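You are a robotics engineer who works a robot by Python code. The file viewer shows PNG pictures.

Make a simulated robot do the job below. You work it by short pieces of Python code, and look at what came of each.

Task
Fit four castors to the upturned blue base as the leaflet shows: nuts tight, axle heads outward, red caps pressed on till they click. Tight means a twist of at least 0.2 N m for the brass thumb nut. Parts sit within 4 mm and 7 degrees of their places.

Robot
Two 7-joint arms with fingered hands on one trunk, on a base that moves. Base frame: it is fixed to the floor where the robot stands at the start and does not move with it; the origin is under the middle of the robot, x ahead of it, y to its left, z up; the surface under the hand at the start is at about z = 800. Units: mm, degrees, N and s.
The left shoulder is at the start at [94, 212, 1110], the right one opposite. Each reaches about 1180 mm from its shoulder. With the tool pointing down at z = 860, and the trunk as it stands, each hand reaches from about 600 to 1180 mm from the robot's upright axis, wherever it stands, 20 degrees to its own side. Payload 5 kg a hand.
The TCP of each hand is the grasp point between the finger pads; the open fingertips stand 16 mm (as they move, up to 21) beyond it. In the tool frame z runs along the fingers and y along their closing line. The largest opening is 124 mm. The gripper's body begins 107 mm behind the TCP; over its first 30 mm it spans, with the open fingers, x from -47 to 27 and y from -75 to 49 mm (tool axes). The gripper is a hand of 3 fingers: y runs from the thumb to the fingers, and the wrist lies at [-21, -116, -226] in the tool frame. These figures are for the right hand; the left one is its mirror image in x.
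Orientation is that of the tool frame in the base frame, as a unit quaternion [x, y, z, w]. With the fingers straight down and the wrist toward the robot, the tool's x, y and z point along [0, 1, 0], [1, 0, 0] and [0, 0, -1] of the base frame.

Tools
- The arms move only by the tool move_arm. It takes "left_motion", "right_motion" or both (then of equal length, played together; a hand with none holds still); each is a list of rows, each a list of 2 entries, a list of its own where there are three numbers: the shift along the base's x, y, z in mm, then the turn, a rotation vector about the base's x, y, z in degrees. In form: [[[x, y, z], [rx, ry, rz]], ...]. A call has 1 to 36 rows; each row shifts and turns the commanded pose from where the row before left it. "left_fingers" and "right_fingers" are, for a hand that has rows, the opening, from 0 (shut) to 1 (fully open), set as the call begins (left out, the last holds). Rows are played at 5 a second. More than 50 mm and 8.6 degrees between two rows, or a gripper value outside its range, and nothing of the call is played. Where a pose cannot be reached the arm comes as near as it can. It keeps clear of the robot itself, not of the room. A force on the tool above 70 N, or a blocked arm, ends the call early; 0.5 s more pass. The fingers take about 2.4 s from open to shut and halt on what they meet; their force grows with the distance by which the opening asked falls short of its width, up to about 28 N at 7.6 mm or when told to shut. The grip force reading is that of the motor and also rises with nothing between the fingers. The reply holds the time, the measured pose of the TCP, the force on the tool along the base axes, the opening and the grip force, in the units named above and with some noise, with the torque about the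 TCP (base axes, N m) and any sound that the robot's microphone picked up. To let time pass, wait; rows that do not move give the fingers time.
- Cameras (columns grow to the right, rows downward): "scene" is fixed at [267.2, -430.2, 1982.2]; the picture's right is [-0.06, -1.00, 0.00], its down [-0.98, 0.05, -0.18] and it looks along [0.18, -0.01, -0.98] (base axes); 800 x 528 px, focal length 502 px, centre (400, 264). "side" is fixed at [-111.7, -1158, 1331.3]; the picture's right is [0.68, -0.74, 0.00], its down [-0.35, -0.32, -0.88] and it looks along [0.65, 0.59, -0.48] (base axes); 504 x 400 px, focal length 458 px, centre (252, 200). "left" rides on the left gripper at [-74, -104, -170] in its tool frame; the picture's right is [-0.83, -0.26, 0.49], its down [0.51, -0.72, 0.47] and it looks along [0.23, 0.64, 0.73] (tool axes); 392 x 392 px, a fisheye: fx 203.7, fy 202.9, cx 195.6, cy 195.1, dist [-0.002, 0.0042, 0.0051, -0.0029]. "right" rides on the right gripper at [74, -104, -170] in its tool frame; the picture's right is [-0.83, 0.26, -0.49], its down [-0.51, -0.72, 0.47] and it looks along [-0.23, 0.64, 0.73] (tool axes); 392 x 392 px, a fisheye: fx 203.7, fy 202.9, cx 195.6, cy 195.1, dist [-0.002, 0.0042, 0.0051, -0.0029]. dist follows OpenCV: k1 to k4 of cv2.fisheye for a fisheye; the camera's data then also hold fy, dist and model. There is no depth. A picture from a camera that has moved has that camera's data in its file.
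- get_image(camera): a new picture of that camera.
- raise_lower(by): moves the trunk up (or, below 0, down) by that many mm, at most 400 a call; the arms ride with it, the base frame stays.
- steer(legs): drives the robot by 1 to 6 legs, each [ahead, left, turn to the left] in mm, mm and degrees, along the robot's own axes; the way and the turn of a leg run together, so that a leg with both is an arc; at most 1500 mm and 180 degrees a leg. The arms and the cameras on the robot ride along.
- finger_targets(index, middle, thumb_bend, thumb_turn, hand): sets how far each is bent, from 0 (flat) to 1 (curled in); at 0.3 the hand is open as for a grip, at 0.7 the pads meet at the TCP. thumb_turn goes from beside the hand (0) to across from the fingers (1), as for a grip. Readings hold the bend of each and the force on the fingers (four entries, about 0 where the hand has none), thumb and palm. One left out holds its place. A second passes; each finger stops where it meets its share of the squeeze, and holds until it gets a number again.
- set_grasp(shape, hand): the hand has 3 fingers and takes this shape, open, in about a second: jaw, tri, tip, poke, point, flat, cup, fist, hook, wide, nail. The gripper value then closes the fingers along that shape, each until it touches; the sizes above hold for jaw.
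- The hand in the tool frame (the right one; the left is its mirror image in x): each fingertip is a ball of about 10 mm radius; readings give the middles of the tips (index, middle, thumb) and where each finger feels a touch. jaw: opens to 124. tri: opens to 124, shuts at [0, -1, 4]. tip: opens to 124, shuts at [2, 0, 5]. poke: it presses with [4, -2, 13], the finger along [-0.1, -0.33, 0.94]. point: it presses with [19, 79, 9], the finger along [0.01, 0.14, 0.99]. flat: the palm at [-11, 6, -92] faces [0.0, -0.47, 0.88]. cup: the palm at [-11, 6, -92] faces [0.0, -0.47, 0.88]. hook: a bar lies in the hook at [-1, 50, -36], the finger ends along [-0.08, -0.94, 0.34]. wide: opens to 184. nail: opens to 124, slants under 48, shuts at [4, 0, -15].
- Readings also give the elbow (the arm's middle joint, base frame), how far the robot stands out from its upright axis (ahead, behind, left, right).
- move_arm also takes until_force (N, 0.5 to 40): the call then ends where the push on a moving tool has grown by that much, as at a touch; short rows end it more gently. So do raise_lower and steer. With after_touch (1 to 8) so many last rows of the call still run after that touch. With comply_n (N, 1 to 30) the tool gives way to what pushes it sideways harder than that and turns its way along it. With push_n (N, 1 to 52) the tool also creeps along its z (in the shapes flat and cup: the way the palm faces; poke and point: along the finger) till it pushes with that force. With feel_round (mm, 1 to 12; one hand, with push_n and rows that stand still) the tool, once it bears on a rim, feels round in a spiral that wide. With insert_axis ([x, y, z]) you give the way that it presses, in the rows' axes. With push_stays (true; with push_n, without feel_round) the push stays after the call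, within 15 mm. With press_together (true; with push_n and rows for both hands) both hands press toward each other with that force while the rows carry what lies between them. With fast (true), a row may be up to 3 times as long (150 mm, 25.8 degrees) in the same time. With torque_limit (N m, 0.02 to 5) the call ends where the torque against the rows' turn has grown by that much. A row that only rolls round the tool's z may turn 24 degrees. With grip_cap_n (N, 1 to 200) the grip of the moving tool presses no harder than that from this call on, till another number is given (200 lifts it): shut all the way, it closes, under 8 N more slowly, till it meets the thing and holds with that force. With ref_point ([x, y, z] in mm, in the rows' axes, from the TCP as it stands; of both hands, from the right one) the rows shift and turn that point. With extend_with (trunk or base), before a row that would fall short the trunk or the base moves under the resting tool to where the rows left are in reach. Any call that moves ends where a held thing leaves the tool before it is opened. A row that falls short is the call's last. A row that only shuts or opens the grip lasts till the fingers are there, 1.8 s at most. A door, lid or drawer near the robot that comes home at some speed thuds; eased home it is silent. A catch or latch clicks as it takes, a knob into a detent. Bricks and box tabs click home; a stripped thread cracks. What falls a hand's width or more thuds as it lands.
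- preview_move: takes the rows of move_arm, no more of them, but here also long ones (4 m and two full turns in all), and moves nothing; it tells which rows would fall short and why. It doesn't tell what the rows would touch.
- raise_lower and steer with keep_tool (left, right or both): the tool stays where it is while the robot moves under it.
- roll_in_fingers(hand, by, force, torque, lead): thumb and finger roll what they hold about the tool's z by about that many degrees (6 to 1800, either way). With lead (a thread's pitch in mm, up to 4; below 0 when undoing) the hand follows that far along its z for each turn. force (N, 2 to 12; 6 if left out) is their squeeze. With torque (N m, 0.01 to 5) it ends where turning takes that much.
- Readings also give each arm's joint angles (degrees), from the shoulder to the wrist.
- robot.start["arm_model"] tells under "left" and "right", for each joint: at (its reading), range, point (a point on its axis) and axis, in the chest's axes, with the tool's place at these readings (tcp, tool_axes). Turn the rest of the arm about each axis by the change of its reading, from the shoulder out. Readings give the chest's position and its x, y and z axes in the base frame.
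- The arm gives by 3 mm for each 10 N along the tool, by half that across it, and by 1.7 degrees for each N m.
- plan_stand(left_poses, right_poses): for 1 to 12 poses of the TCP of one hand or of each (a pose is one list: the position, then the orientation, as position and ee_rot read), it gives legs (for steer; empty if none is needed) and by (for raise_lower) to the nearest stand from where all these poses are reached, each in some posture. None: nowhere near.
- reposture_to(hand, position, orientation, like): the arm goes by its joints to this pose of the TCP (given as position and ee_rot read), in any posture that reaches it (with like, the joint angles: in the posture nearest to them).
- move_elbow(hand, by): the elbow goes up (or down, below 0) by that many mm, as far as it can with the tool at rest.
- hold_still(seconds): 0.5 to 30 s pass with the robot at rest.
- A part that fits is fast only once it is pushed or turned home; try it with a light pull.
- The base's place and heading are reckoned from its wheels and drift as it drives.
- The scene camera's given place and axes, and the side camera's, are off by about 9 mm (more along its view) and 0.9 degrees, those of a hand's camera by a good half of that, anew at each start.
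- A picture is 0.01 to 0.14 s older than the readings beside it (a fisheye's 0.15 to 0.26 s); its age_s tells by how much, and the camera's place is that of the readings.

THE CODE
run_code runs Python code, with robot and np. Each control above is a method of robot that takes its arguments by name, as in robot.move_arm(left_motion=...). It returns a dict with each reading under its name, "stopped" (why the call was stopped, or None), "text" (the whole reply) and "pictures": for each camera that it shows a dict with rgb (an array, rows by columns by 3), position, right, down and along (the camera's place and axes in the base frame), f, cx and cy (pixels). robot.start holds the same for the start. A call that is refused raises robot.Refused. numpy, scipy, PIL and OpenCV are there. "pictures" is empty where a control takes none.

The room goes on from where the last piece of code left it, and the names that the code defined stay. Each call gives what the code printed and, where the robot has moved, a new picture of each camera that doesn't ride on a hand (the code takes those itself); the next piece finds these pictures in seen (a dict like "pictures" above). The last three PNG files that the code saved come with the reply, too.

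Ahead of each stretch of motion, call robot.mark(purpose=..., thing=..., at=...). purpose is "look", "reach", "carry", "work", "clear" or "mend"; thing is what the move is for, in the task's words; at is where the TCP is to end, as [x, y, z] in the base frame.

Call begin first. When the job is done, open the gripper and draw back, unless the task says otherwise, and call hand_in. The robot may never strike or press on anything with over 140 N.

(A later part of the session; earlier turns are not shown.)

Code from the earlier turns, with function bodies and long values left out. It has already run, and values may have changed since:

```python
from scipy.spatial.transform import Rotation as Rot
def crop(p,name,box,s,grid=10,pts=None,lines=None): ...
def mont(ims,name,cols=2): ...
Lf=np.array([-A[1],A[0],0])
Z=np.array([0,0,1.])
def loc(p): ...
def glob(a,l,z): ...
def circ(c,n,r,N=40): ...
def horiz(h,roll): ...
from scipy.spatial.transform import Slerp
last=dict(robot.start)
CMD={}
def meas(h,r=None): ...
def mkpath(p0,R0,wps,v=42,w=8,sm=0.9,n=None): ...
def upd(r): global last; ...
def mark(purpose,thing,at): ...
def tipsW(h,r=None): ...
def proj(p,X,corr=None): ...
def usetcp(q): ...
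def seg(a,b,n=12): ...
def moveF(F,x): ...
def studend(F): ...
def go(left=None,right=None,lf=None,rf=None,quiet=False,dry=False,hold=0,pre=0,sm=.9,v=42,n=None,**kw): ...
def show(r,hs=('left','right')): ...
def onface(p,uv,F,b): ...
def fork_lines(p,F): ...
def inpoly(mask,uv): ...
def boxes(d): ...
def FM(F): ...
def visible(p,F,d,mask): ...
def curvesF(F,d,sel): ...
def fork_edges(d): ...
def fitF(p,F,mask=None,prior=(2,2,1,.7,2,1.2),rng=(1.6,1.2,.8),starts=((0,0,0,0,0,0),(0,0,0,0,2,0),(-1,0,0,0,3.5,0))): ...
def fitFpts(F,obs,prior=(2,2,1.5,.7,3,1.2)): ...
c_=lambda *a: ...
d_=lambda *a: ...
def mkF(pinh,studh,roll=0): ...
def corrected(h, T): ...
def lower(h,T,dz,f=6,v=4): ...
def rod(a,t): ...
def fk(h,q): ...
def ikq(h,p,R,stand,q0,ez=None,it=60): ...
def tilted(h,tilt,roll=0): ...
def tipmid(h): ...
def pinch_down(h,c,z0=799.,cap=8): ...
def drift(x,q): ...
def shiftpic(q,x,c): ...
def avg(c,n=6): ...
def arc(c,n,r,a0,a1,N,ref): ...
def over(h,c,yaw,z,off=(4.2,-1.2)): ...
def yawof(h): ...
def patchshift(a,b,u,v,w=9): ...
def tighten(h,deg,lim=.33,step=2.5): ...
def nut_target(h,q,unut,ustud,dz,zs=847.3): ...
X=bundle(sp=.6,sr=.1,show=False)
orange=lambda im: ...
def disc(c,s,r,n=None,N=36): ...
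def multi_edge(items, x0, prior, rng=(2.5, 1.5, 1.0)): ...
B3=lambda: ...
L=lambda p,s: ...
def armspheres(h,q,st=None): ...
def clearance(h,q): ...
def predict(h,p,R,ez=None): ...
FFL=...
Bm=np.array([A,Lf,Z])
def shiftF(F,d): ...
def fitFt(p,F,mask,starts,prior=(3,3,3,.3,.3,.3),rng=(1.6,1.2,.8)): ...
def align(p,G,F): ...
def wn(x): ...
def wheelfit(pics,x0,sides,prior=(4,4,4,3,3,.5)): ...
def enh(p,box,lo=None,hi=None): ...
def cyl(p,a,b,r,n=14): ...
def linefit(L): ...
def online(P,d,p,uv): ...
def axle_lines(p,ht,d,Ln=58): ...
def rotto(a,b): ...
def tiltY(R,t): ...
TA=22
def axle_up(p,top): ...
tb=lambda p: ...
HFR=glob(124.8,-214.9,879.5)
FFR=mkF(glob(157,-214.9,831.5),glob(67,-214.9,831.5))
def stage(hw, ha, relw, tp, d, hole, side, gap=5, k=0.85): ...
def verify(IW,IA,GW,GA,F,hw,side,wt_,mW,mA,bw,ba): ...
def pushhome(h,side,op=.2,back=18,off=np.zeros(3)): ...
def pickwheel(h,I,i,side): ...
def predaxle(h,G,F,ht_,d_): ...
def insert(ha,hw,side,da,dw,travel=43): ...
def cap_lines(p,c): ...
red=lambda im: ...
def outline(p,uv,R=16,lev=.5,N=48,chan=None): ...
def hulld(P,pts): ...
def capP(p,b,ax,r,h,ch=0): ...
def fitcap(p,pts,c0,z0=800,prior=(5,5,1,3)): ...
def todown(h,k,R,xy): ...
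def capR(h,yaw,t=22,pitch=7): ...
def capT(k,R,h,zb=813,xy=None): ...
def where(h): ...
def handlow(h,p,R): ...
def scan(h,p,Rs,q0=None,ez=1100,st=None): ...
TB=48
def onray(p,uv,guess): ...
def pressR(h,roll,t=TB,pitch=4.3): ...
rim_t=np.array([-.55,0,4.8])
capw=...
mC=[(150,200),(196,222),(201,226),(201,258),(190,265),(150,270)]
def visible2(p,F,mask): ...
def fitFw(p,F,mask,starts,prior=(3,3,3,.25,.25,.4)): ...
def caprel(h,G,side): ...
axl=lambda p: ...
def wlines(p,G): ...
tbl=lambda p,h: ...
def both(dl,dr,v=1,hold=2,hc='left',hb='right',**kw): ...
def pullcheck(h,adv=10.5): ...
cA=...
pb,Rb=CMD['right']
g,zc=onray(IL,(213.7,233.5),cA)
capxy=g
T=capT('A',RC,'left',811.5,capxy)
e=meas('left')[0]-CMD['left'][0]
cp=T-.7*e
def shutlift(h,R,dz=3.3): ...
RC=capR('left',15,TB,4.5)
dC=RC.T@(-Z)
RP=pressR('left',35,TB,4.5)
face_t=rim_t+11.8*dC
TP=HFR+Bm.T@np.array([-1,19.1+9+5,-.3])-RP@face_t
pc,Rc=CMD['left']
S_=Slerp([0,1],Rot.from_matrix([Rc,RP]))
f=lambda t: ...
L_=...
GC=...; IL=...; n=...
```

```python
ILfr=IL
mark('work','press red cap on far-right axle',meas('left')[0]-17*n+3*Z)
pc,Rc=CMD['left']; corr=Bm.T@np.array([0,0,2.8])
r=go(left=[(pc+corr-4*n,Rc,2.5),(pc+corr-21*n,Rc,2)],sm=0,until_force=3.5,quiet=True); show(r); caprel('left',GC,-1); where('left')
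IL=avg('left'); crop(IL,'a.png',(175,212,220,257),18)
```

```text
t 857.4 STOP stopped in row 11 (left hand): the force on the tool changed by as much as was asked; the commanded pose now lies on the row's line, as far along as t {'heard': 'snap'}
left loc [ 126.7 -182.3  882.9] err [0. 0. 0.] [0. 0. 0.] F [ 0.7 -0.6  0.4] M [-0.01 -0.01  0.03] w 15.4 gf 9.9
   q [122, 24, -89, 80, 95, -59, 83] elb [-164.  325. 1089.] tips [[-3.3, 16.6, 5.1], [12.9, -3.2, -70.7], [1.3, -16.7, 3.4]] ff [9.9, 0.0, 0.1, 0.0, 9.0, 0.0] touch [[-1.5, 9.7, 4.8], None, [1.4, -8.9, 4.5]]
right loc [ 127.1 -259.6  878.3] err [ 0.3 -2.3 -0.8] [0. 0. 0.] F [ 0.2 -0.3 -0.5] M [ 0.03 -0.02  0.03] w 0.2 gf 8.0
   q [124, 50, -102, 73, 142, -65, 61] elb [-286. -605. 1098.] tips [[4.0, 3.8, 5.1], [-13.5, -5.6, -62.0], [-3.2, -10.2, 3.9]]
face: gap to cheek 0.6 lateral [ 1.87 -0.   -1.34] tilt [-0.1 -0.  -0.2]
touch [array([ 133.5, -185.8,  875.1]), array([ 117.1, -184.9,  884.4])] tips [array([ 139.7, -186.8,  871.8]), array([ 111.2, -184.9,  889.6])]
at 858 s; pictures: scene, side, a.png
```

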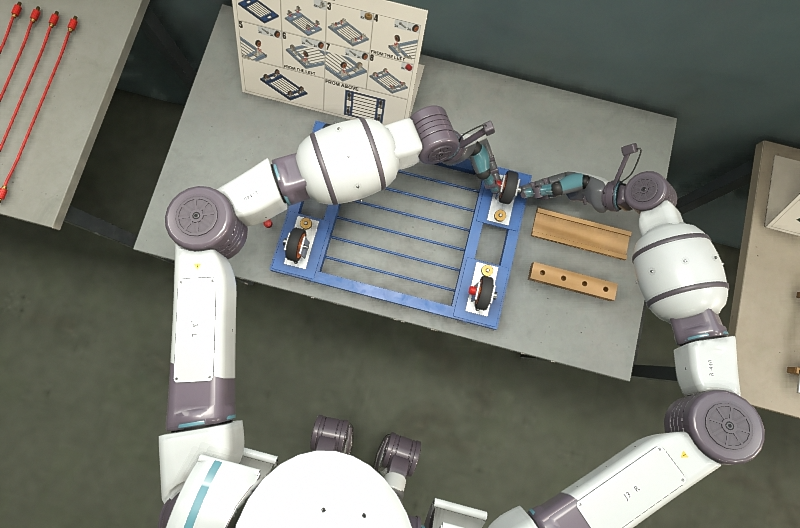

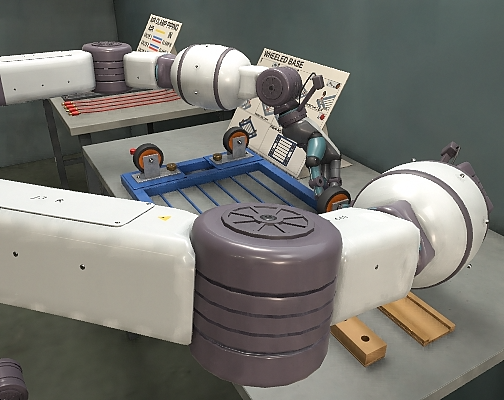

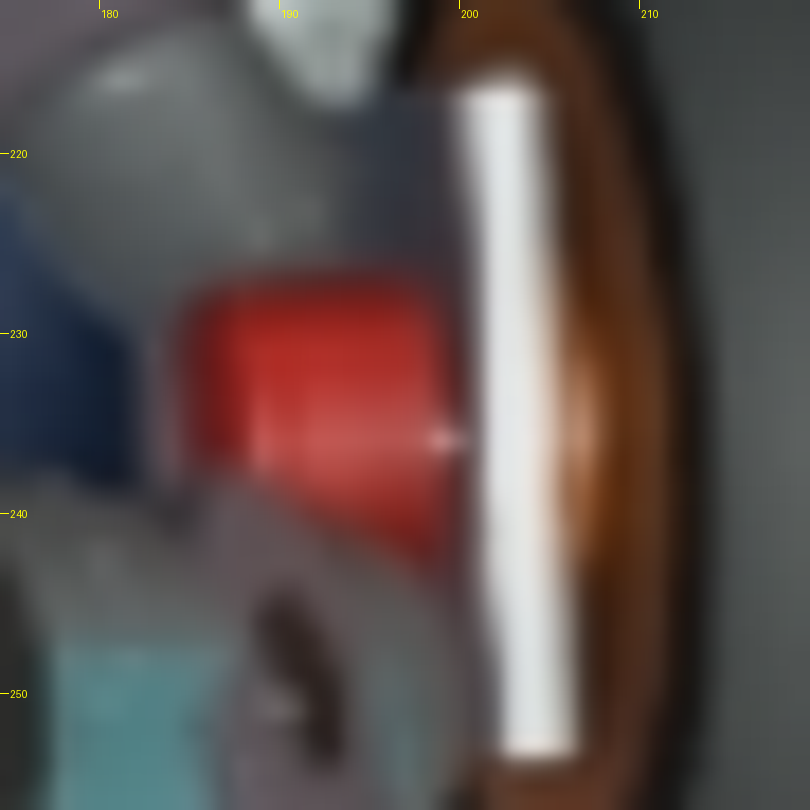

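```python
def pull(h):
    I1=avg(h); p0=meas(h)[0]; pc,Rc=CMD[h]
    r=go(**{h:[(pc+5*n,Rc,1)]},sm=0,until_force=2.5); print('drawn back',(meas(h)[0]-p0)@n); I2=avg(h)
    b=(175,212,220,257) if h=='left' else (160,212,205,257)
    mont([crop(I1,None,b,17),crop(I2,None,b,17)],'a.png'); return r
mark('work','light pull on far-right cap',meas('left')[0]+2*n)
r=pull('left')
```

```text
t 859.6 STOP stopped in row 3 (left hand): the force on the tool changed by as much as was asked; the commanded pose now lies on the row's line, as far along as th {}
left loc [ 125.5 -181.8  884. ] err [0. 0. 0.] [0. 0. 0.] F [ 0.5 -1.6  0.7] M [-0.01 -0.04 -0.01] w 15.9 gf 9.0
   q [122, 24, -89, 80, 95, -59, 83] elb [-166.  322. 1088.] tips [[-3.2, 16.9, 5.2], [12.9, -3.2, -70.7], [1.3, -16.7, 3.4]] ff [8.5, 0.1, 0.1, 0.0, 8.0, 0.0] touch [[-0.9, 10.1, 5.8], None, [0.9, -9.0, 4.5]]
drawn back 0.4497618442456675
at 860 s; pictures: scene, side, a.png
```

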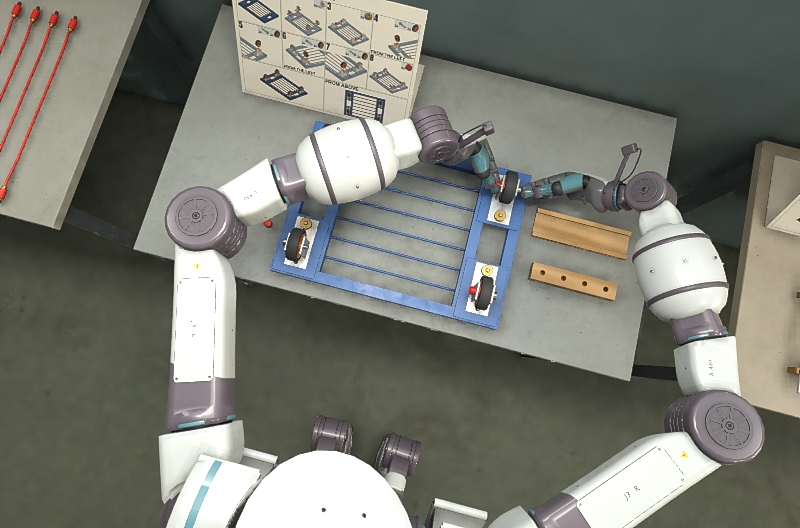

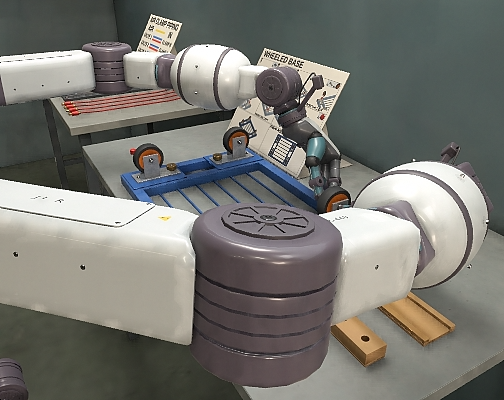

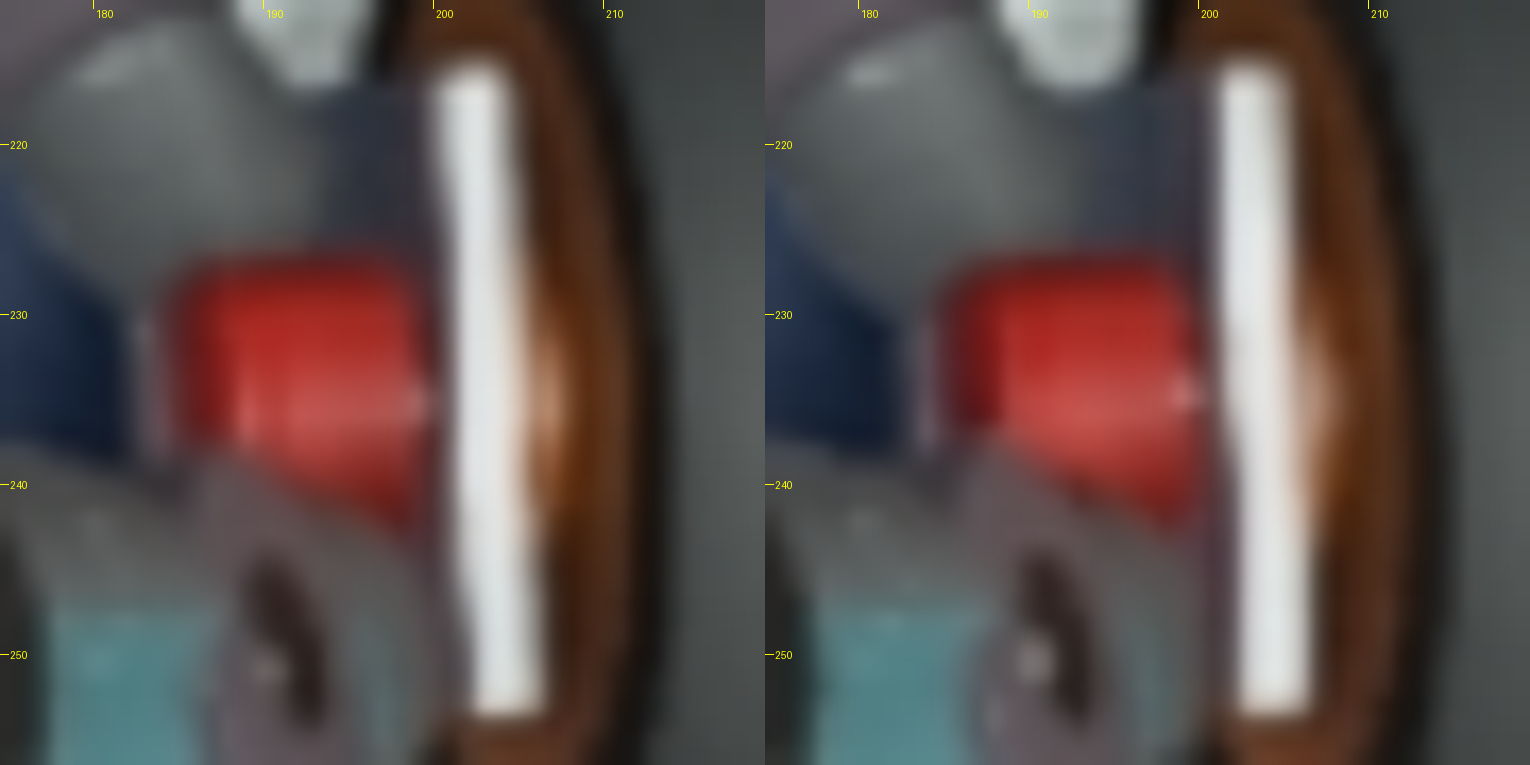

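```python
RBl=tiltY(horiz('left',62),TA); RC=capR('right',52,TB,5.3); TC=capT('D',RC,'right',811.5); print(loc(TC))
pb,Rb=meas('right'); S_=Slerp([0,1],Rot.from_matrix([Rb,RC])); f=lambda t:S_(t).as_matrix()
R_=[(glob(110,-290,950),f(.05),30),(glob(60,-220,990),f(.2)),(glob(-30,100,990),f(.8)),(TC+125*Z+Bm.T@np.array([5,-5,0]),RC),(TC+22*Z,RC,22)]
q=last['right_joint angles']; st=(np.array(last['chest position']),np.array(last['chest axes']).T)
for p_,R__ in mkpath(pb,Rb,R_)[::3]:
    o=ikq('right',p_,R__,st,q,ez=1100); q=o[2]; print(loc(p_).round(),round(o[0]),q.round().astype(int).tolist(),clearance('right',q)[0],'cam',loc(p_+R__@np.array([74,-104,-170])).round())
print(predict('left',glob(125,256,879),RBl,1090))
for nm,pp in(('NL',(-125,178)),('FL',(125,178))):
    print(nm); scan('right',glob(*pp,879.5),[(ro,pressR('right',ro)) for ro in(25,35,45)],ez=1090)
```

```text
[-84.75 311.46 814.88]
[ 125. -263.  885.] 0 [123, 51, -99, 73, 140, -66, 62] (114, 'axles', 6) cam [ 193. -391. 1041.]
[ 102. -277.  955.] 0 [122, 54, -86, 78, 126, -74, 65] (171, 'axles', 6) cam [ 164. -382. 1130.]
[  57. -206.  989.] 0 [121, 52, -75, 92, 107, -79, 67] (218, 'axles', 6) cam [  89. -255. 1194.]
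[  33. -124.  990.] 0 [121, 44, -72, 101, 90, -83, 66] (205, 'NR', 6) cam [  17. -122. 1202.]
[ 10. -41. 990.] 0 [122, 34, -71, 108, 73, -89, 63] (183, 'NR', 5) cam [ -63.   -3. 1186.]
[-13.  41. 990.] 0 [125, 23, -77, 112, 60, -94, 58] (182, 'NR', 5) cam [-143.   97. 1149.]
[-38. 134. 982.] 0 [127, 11, -83, 112, 47, -97, 52] (160, 'NR', 2) cam [-212.  185. 1093.]
[-67. 252. 953.] 0 [128, -5, -91, 104, 36, -99, 46] (146, 'NR', 2) cam [-265.  286. 1022.]
[-81. 308. 904.] 0 [125, -12, -97, 99, 29, -97, 44] (109, 'NL', 6) cam [-287.  331.  953.]
[-84. 311. 843.] 0 [123, -13, -103, 97, 27, -95, 49] (70, 'NL', 7) cam [-290.  334.  892.]
(0, [120.0, 53.0, -96.0, 65.0, 140.0, -74.0, 56.0], [-306.0, 528.0, 1084.0], [(136, 'leaflet', 9), (145, 'table', 9), (147, 'table', 6)])
NL
   25 [122, 24, -93, 120, 61, -61, 129] elb [-166.0, -422.0, 1090.0] clr (88, 'NR', 6) (84, 'mid')
   35 [122, 24, -91, 116, 73, -60, 124] elb [-166.0, -422.0, 1090.0] clr (91, 'NR', 6) (82, 'mid')
   45 [122, 24, -91, 111, 86, -59, 119] elb [-165.0, -419.0, 1090.0] clr (91, 'NR', 6) (79, 'mid')
FL
   25 [122, 17, -91, 81, 81, -52, 93] elb [-149.0, -362.0, 1090.0] clr (100, 'NR', 5) (84, 'mid')
   35 [122, 15, -90, 74, 93, -58, 87] elb [-145.0, -343.0, 1089.0] clr (111, 'NR', 5) (82, 'mid')
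   45 [122, 12, -89, 66, 104, -64, 82] elb [-141.0, -319.0, 1088.0] clr (112, 'FR', 6) (79, 'mid')
at 860 s; pictures: none, as the robot has not moved
```

```python
mark('clear','far-right cap',glob(125,-160,888))
pc,Rc=CMD['left']; CMD['right']=meas('right'); pb,Rb=CMD['right']
go(left=[(pc+.3*n,Rc,.3),(pc+22*n+4*Z,Rc,11)],right=[(pb-20*Lf+4*Z,Rb,8)],lf=.2,pre=1,sm=0,quiet=True)
Sl=Slerp([0,1],Rot.from_matrix([Rc,RBl])); fl=lambda t:Sl(t).as_matrix(); PB=glob(124.5,269,879.5)
L_=[(glob(120,-110,960),Rc,35),(glob(120,245,975),fl(.7)),(glob(124.5,295,925),RBl,30),(PB+12*Lf,RBl,20),(PB,RBl,3)]
def sep(L_,R_):
    N=max(len(mkpath(*CMD['left'],L_)),len(mkpath(*CMD['right'],R_))); out=[]
    for (p1,R1),(p2,R2) in zip(mkpath(*CMD['left'],L_,n=N),mkpath(*CMD['right'],R_,n=N)):
        K=np.array([[0,0,0],[0,30,-80],[0,-60,-110],[-21,-116,-226],[74,-104,-170]],float)
        a_=p1+(K*[-1,1,1])@R1.T; b_=p2+K@R2.T; out.append(round(np.linalg.norm(a_[:,None]-b_[None],axis=-1).min()))
    return out
print(sep(L_,R_))
mark('reach','red cap',TC)
if min(sep(L_,R_))>110 and go(left=L_,right=R_,dry=True):
    r=go(left=L_,right=R_,lf=0,rf=.2,hold=2,grip_cap_n=20)
    IL=avg('left'); IR=avg('right'); cD=X['capD'].copy(); cD[2]=800
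    crop(IR,'a.png',(135,205,215,270),12,lines=[proj(IR,circ(cD+z*Z,Z,9)) for z in(0,11.6)])
    crop(IL,'b.png',(150,190,250,290),9,lines=fork_lines(IL,FFL))
```

```text
[124, 137, 154, 158, 160, 170, 179, 186, 192, 199, 206, 213, 219, 220, 223, 225, 229, 232, 228, 215, 206, 205, 210, 212, 210, 210, 213, 216, 218]
29 rows; ['every row is in reach']
t 869.1  {}
left loc [123.4 268.6 879.7] err [-1.1 -0.4  0.2] [ 0.4 -0.   0.2] F [-0.1  0.1  0.3] M [-0.   -0.02  0.  ] w 0.0 gf 20.3
   q [111, 54, -78, 65, 130, -79, 60] elb [-312.  529. 1044.] tips [[-4.1, 5.8, 5.5], [13.5, -4.2, -57.3], [0.4, -10.8, 5.3]]
right loc [-83.6 313.5 837.6] err [1.2 2.  0.7] [0.2 0.3 0. ] F [0.2 0.3 0.3] M [0.01 0.   0.05] w 22.7 gf 0.0
   q [111, -12, -94, 97, 16, -99, 37] elb [-171. -125.  996.] tips [[1.5, 22.2, 4.8], [-11.4, -4.1, -56.1], [-0.2, -22.5, 4.0]]
at 870 s; pictures: scene, side, a.png, b.png
```

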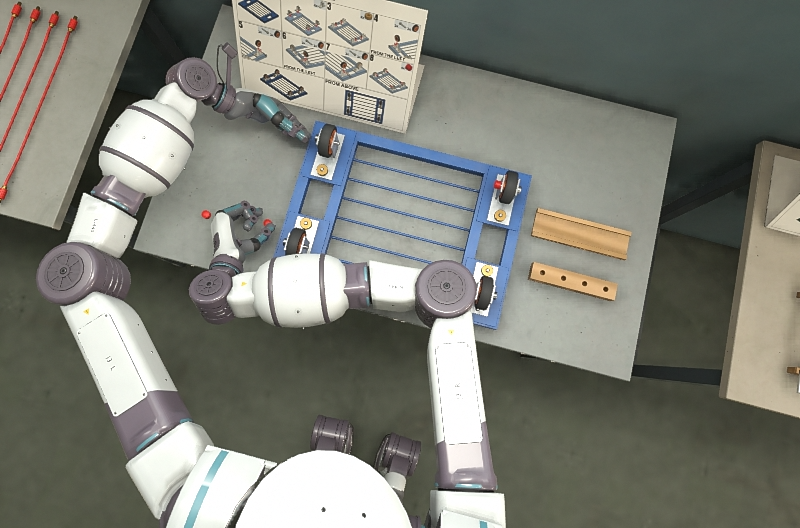

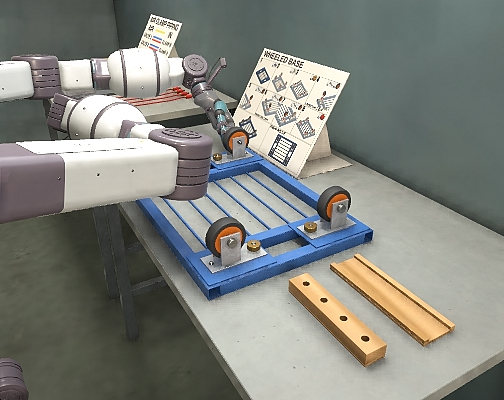

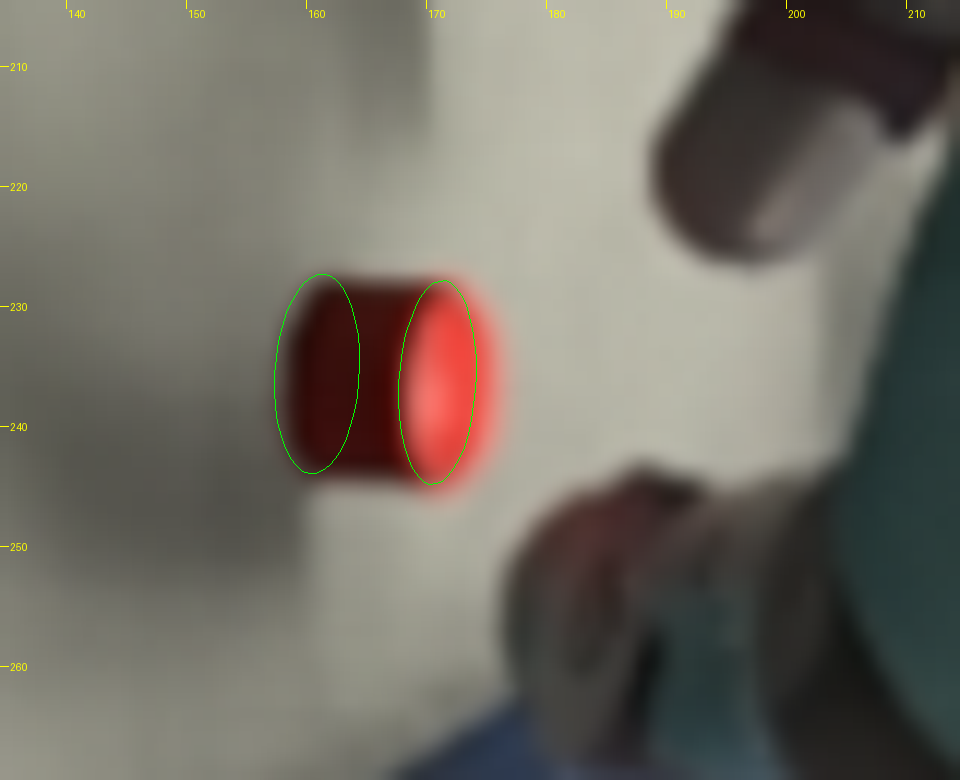

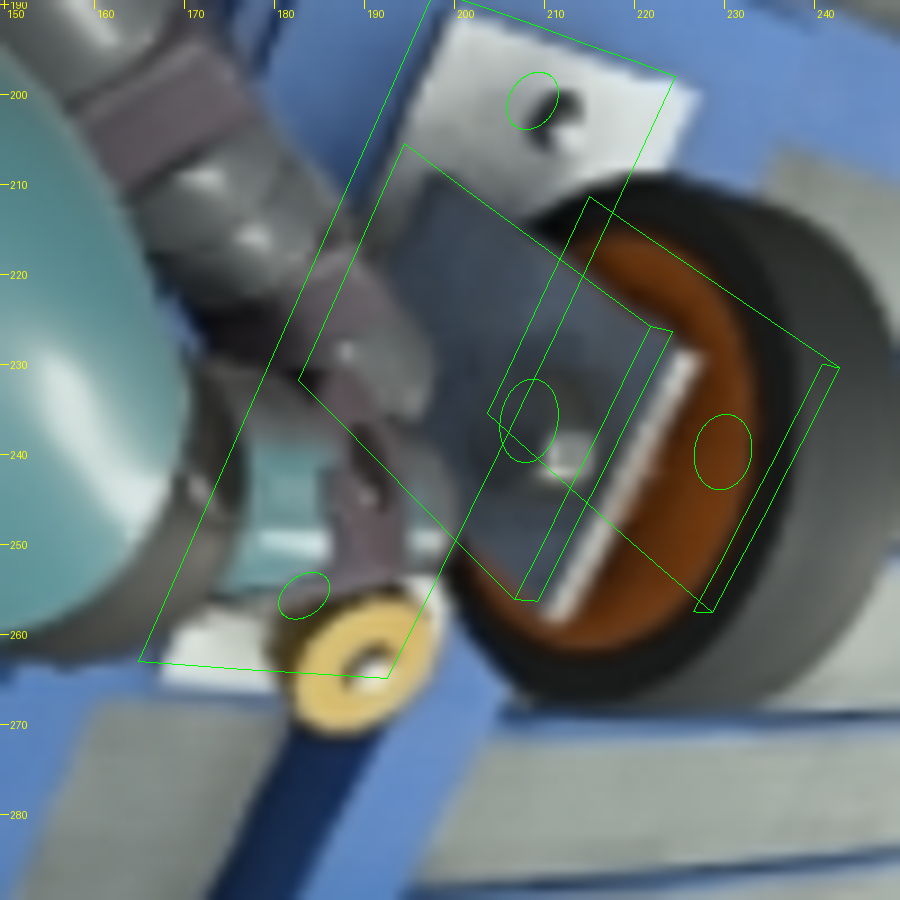

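```python
print(clearance('right',last['right_joint angles']))
mB=[(150,200),(185,212),(198,228),(200,258),(198,272),(178,272),(150,265)]
GB,_=fitFw(IL,FFL,mB,[(-2.5,-2.5,1.5),(-3,-3,0)])
v=GB(32,0,48)-(tipsW('left')[0]+tipsW('left')[2])/2; v-=Lf*(v@Lf); print('to centre',Bm@v)
mark('reach','red cap',TC)
r=upd(robot.move_elbow(hand='right',by=100)); show(r,('right',)); print(clearance('right',last['right_joint angles']))
pb,Rb=CMD['left']; mark('work','back the far-left axle head',pb-14*Lf)
r=go(left=[(pb+.8*v-6*Lf,Rb,4),(pb+.8*v-20*Lf,Rb,2.5)],sm=0,until_force=5)
IR=avg('right'); crop(IR,'a.png',(135,205,215,270),12,lines=[proj(IR,circ(cD+z*Z,Z,9)) for z in(0,11.6)])
SS=avg('scene'); crop(SS,'b.png',(235,195,290,245),16,lines=[proj(SS,circ(cD+12*Z,Z,9))]+tbl(SS,'right'))
```

```text
[(33, 'NR', 2), (45, 'NL', 6), (49, 'NL', 7)]
   (-2.5, -2.5, 1.5) [-0.95  1.31  0.95 -0.1  -0.1   0.21] (146, 183, 0.18) hole [123.8 211.7 881.9]
   (-3, -3, 0) [-0.63  3.98 -2.83  2.1   0.02  0.13] (139, 182, 0.21) hole [122.9 209.  876.7]
to centre [1.76 0.   0.23]
t 871.5  {}
right loc [-83.4 313.4 837.6] err [1.4 2.  0.7] [ 0.1 -0.2  0. ] F [-0.8 -0.5  0.3] M [ 0.03  0.03 -0.01] w 22.7 gf 0.2
   q [124, -14, -104, 97, 28, -93, 51] elb [-159. -105. 1102.] tips [[1.5, 22.2, 4.8], [-11.4, -4.1, -56.1], [-0.2, -22.5, 4.0]]
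[(69, 'NL', 7), (70, 'NL', 6), (91, 'NL', 8)]
t 874.0 STOP stopped in row 8 (left hand): the force on the tool changed by as much as was asked; the commanded pose now lies on the row's line, as far along as th {}
left loc [125.9 254.7 879. ] err [0. 0. 0.] [0. 0. 0.] F [-0.1  2.   0.1] M [-0.01 -0.    0.01] w 0.0 gf 13.6
   q [110, 53, -78, 66, 129, -78, 61] elb [-312.  526. 1043.] tips [[-4.1, 5.8, 5.5], [13.5, -4.2, -57.3], [0.6, -11.1, 4.9]]
at 875 s; pictures: scene, side, a.png, b.png
```

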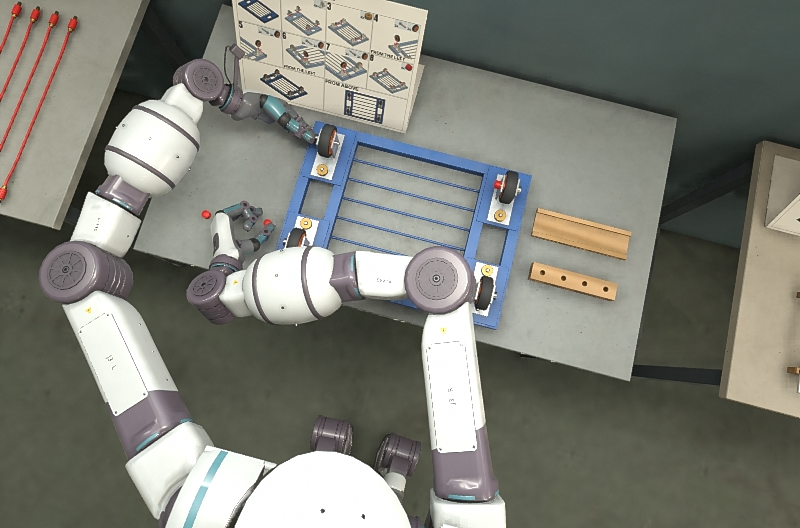

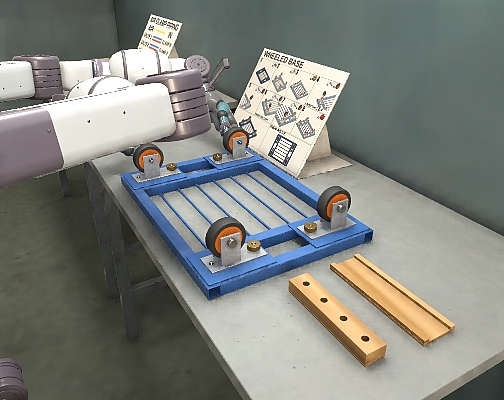

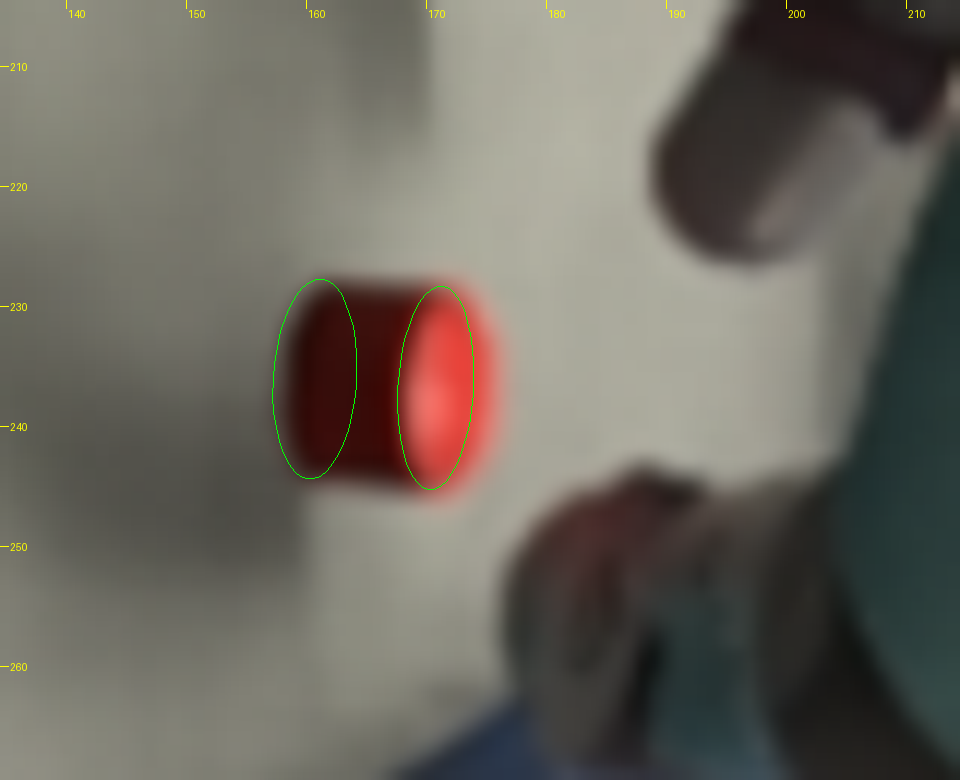

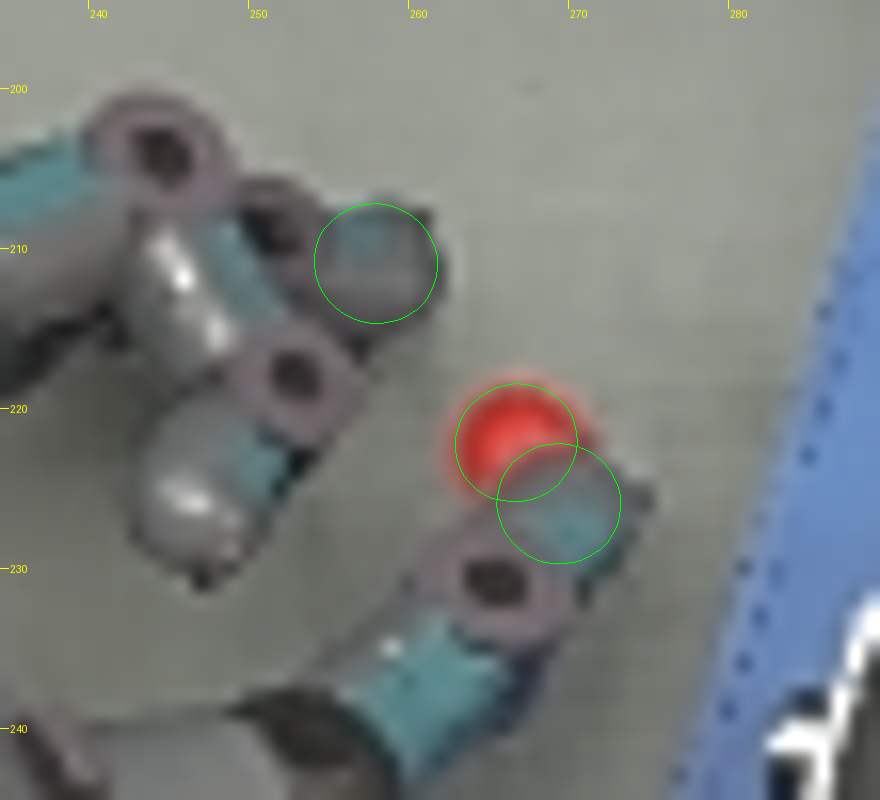

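```python
g,zc=onray(IR,(166.5,236.4),cD); print(loc(g),zc)
capxy=g; T=capT('D',RC,'right',811.5,capxy); e=meas('right')[0]-CMD['right'][0]; cp=T-.9*e
mark('reach','red cap',T)
r=go(right=[(cp+8*Z,RC,6)],sm=0,quiet=True)
r=go(right=[(cp-5*Z,RC,2)],sm=0,until_force=3); where('right')
IR=avg('right'); crop(IR,'a.png',(155,205,215,265),14,lines=[proj(IR,circ(capxy+z*Z,Z,9)) for z in(0,11.6)])
```

```text
[-83.68 309.89 800.  ] 806.540593349463
t 878.1 STOP stopped in row 6 (right hand): the force on the tool changed by as much as was asked; the commanded pose now lies on the row's line, as far along as t {}
right loc [-86.8 312.3 814.7] err [0. 0. 0.] [0. 0. 0.] F [ 0.6 -0.3  2.6] M [-0.03  0.03  0.03] w 24.1 gf 0.0
   q [113, -12, -98, 96, 17, -97, 42] elb [-173. -120. 1011.] tips [[1.5, 22.2, 4.8], [-11.4, -4.1, -56.1], [-0.6, -21.4, 3.1]] ff [0.0, 0.0, 0.0, 0.0, 1.6, 0.1] touch [None, None, [2.9, -26.5, 16.0]]
touch [array([-94.5, 286.3, 799.5])] tips [array([-70.9, 328.4, 812.4]), array([-97.7, 294. , 811.1])]
at 879 s; pictures: scene, side, a.png
```

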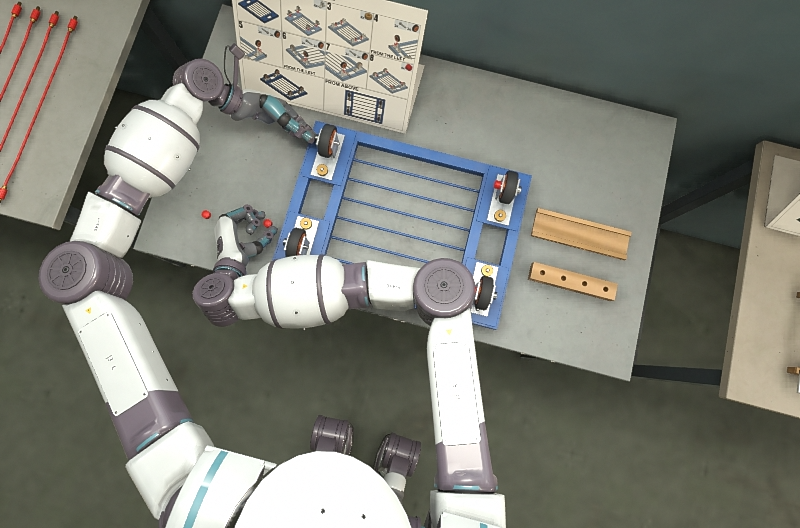

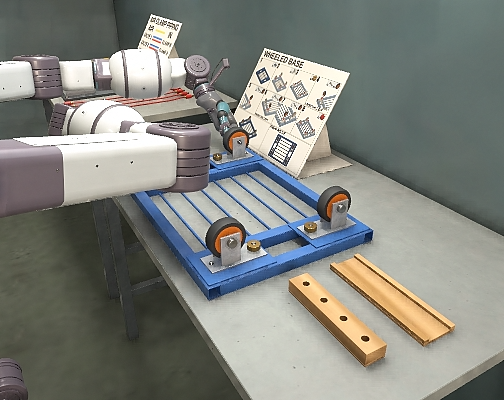

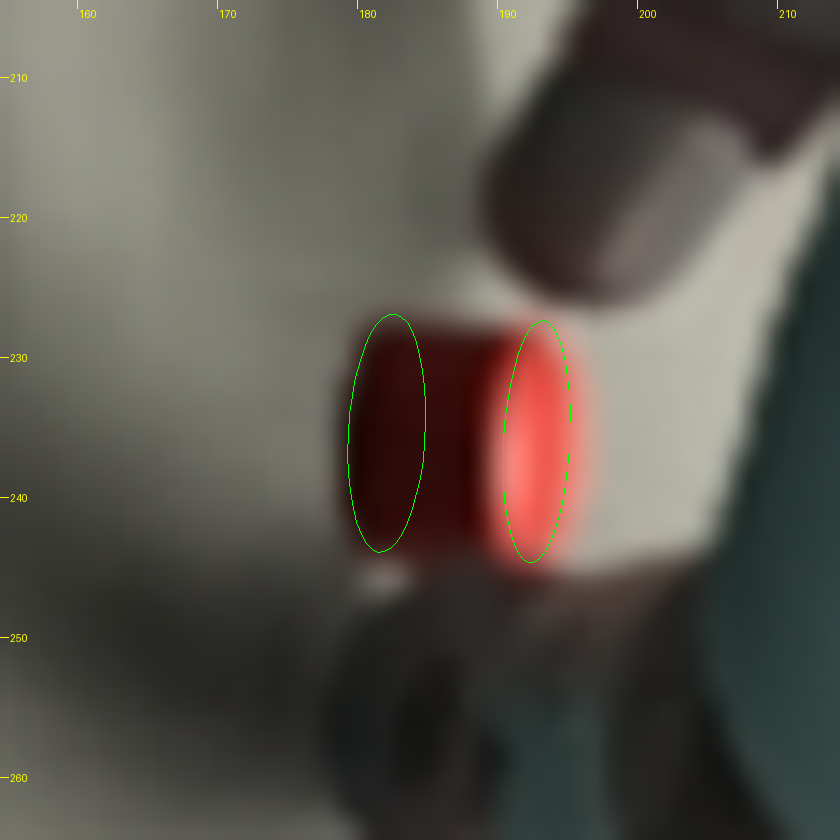

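```python
print(clearance('right',last['right_joint angles']))
RC=capR('right',52,TB,5.0); dC=RC.T@(-Z); rim_t=np.array([.55,0,4.8])
r,IR=shutlift('right',RC)
```

```text
[(40, 'NL', 6), (42, 'NL', 7), (44, 'NR', 2)]
t 884.0  {}
right loc [-86.9 311.  815.2] err [-0.1 -1.3  3.8] [ 0.1 -0.3  0. ] F [-0.4 -0.5  4.5] M [ 0.02 -0.08  0.01] w 15.0 gf 13.7
   q [110, -12, -96, 96, 14, -98, 39] elb [-175. -126.  994.] tips [[2.8, 14.6, 5.2], [-11.7, -5.0, -67.1], [-2.1, -17.4, 3.2]] ff [15.5, 0.0, 0.0, 0.1, 14.1, 0.1] touch [[3.5, 10.0, 7.0], None, [-1.8, -11.3, 4.3]]
touch [array([-78.1, 317.6, 808.9]), array([-90.2, 299.5, 812.6])] tips [array([-76. , 321.7, 811. ]), array([-94.5, 295.1, 813. ])]
t 885.6  {}
right loc [-86.8 311.3 825.4] err [ 0. -1. -0.] [ 0.2 -0.2 -0.1] F [ 0.2 -0.7  0.4] M [-0.02 -0.01  0.04] w 16.4 gf 5.9
   q [107, -12, -93, 97, 11, -99, 35] elb [-179. -127.  974.] tips [[2.0, 16.0, 5.3], [-11.7, -3.3, -70.0], [-0.5, -19.1, 3.1]] ff [5.9, 0.0, 0.1, 0.1, 5.9, 0.1] touch [[2.5, 8.5, 5.1], None, [0.7, -9.8, 2.4]]
touch [array([-79.6, 317. , 820.9]), array([-91.6, 302.9, 822.4])] tips [array([-74.6, 322.6, 821.9]), array([-96.3, 294.8, 822. ])]
at 886 s; pictures: scene, side, a.png
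```

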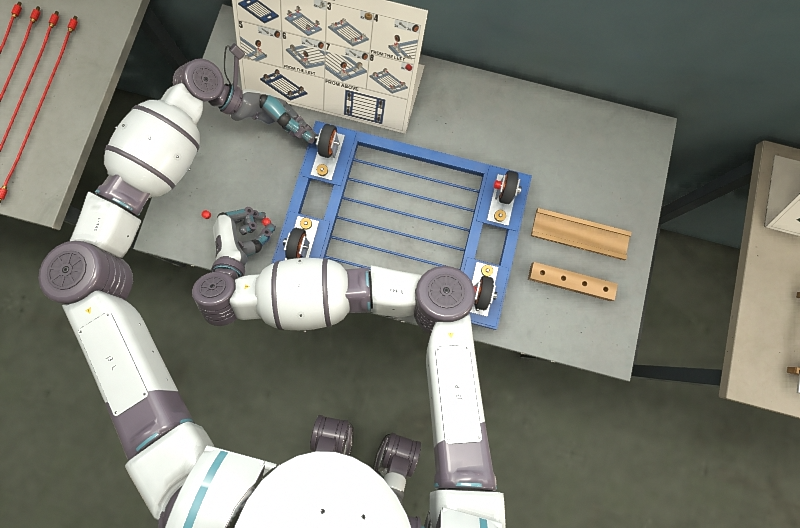

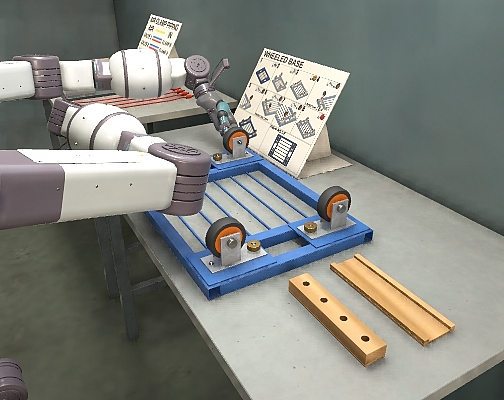

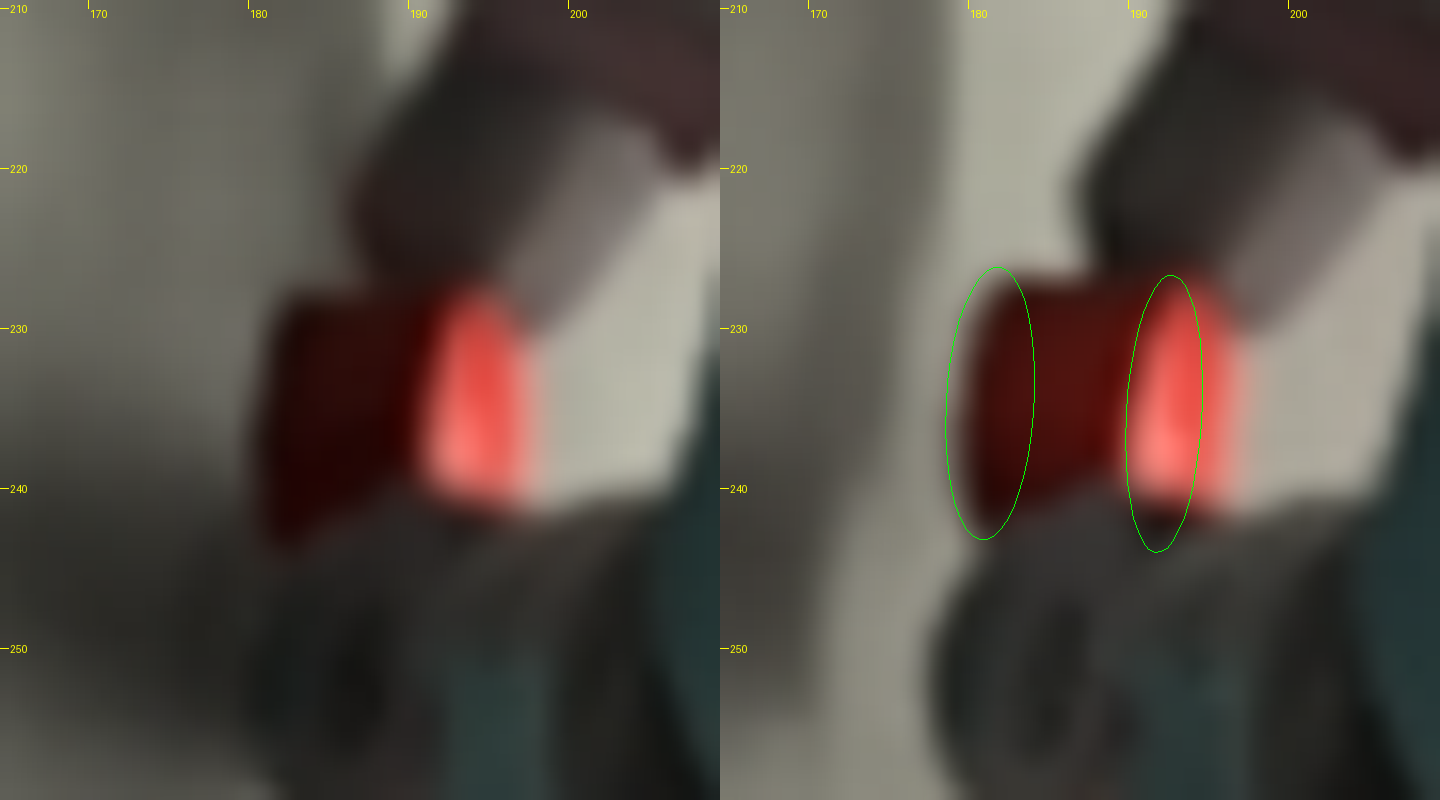

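```python
rim_t=np.array([1.0,-.5,4.0]); face_t=rim_t+11.8*dC
RP=pressR('right',35,TB,5.0); HFL=glob(125.3,215.5,879.5)
TP=HFL+Bm.T@np.array([-.5,-(19.1+9+8),0])-RP@face_t; print(loc(TP))
mark('carry','red cap to the far-left axle',TP)
pc,Rc=CMD['right']
r=go(right=[(pc+145*Z,Rc,40)]); print(clearance('right',last['right_joint angles']))
```

```text
[126.29 164.15 881.27]
t 887.8  {}
right loc [-85.7 311.8 971. ] err [ 1.1 -0.5  0.6] [ 0.2 -0.2 -0.1] F [ 0.4 -0.3 -0.5] M [-0.01  0.02 -0.02] w 13.1 gf 6.9
   q [124, -12, -88, 99, 29, -101, 37] elb [-158. -122. 1115.] tips [[2.8, 15.7, 5.0], [-11.7, -3.3, -70.0], [-1.0, -19.5, 3.4]] ff [6.1, 0.0, 0.1, 0.0, 6.0, 0.1] touch [[2.0, 8.1, 4.3], None, [-0.2, -9.6, 4.6]]
[(135, 'NR', 2), (145, 'NL', 6), (153, 'NL', 7)]
at 888 s; pictures: scene, side
```

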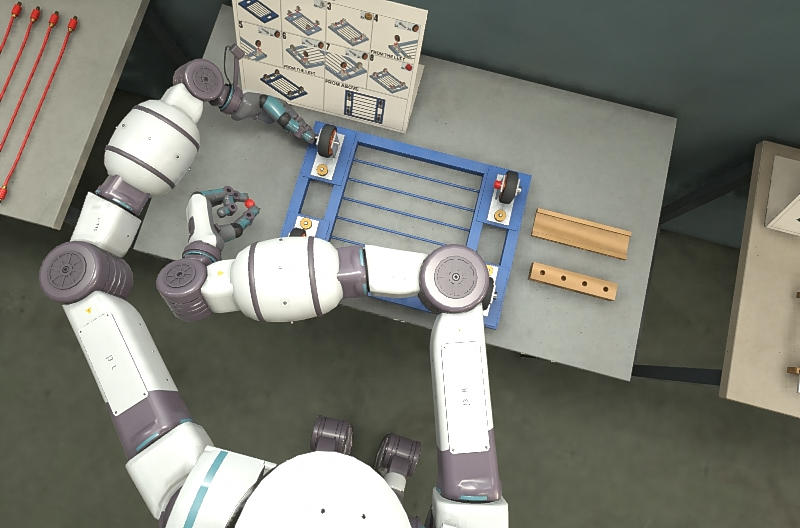

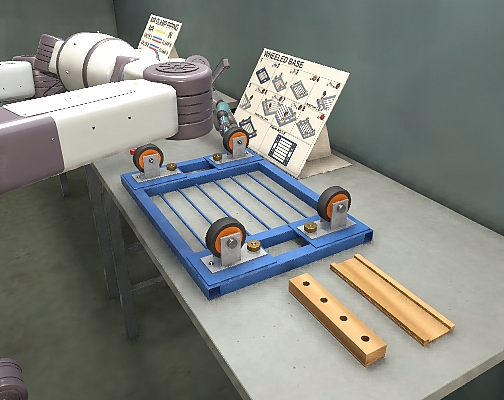

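```python
pc,Rc=CMD['right']; S_=Slerp([0,1],Rot.from_matrix([Rc,RP])); f=lambda t:S_(t).as_matrix()
R_=[(glob(10,150,985),f(.6)),(glob(120,120,925),RP),(TP-10*Lf+3*Z,RP,20),(TP,RP,8)]
if go(right=R_,dry=True):
    r=go(right=R_,hold=2); print(clearance('right',last['right_joint angles']))
    IR=avg('right')
    mCr=[(230,200),(184,222),(178,226),(177,258),(190,265),(230,270)]
    GC,ll=fitFw(IR,FFL,mCr,[(0,-2,0),(0,-3,2),(-1,-1,0)])
    hole,n,lat,gap=caprel('right',GC,1)
    crop(IR,'a.png',(120,190,210,300),9,lines=ll+axl(IR)+capw('right',IR))
```

```text
21 rows; ['every row is in reach']
t 896.3  {}
right loc [126.5 163.6 881.6] err [ 0.2 -0.5  0.3] [-0.5 -0.3  0.1] F [ 0.5  0.4 -0.3] M [ 0.03  0.02 -0.03] w 15.3 gf 5.6
   q [104, 11, -60, 75, 70, -78, 84] elb [-167. -323.  964.] tips [[2.8, 15.7, 5.0], [-11.7, -3.3, -70.0], [-1.2, -18.7, 2.3]] ff [5.9, 0.0, 0.0, 0.0, 5.8, 0.0] touch [[2.3, 8.0, 5.6], None, [0.1, -9.8, 2.8]]
[(18, 'NR', 2), (20, 'NR', 3), (39, 'NR', 4)]
   (0, -2, 0) [ 1.31 -0.07 -0.75 -0.12  0.02  0.09] (162, 188, 0.2) hole [124.  213.5 878.8]
   (0, -3, 2) [ 1.31 -1.   -2.61 -0.1   0.04  0.06] (161, 185, 0.2) hole [124.  213.5 878.9]
   (-1, -1, 0) [ 0.31  0.94 -0.73 -0.12  0.01  0.11] (163, 189, 0.2) hole [124.  213.5 878.8]
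face: gap to cheek 15.5 lateral [ 1.02 -0.    0.86] tilt [-0.  -0.  -0.6]
at 897 s; pictures: scene, side, a.png
```

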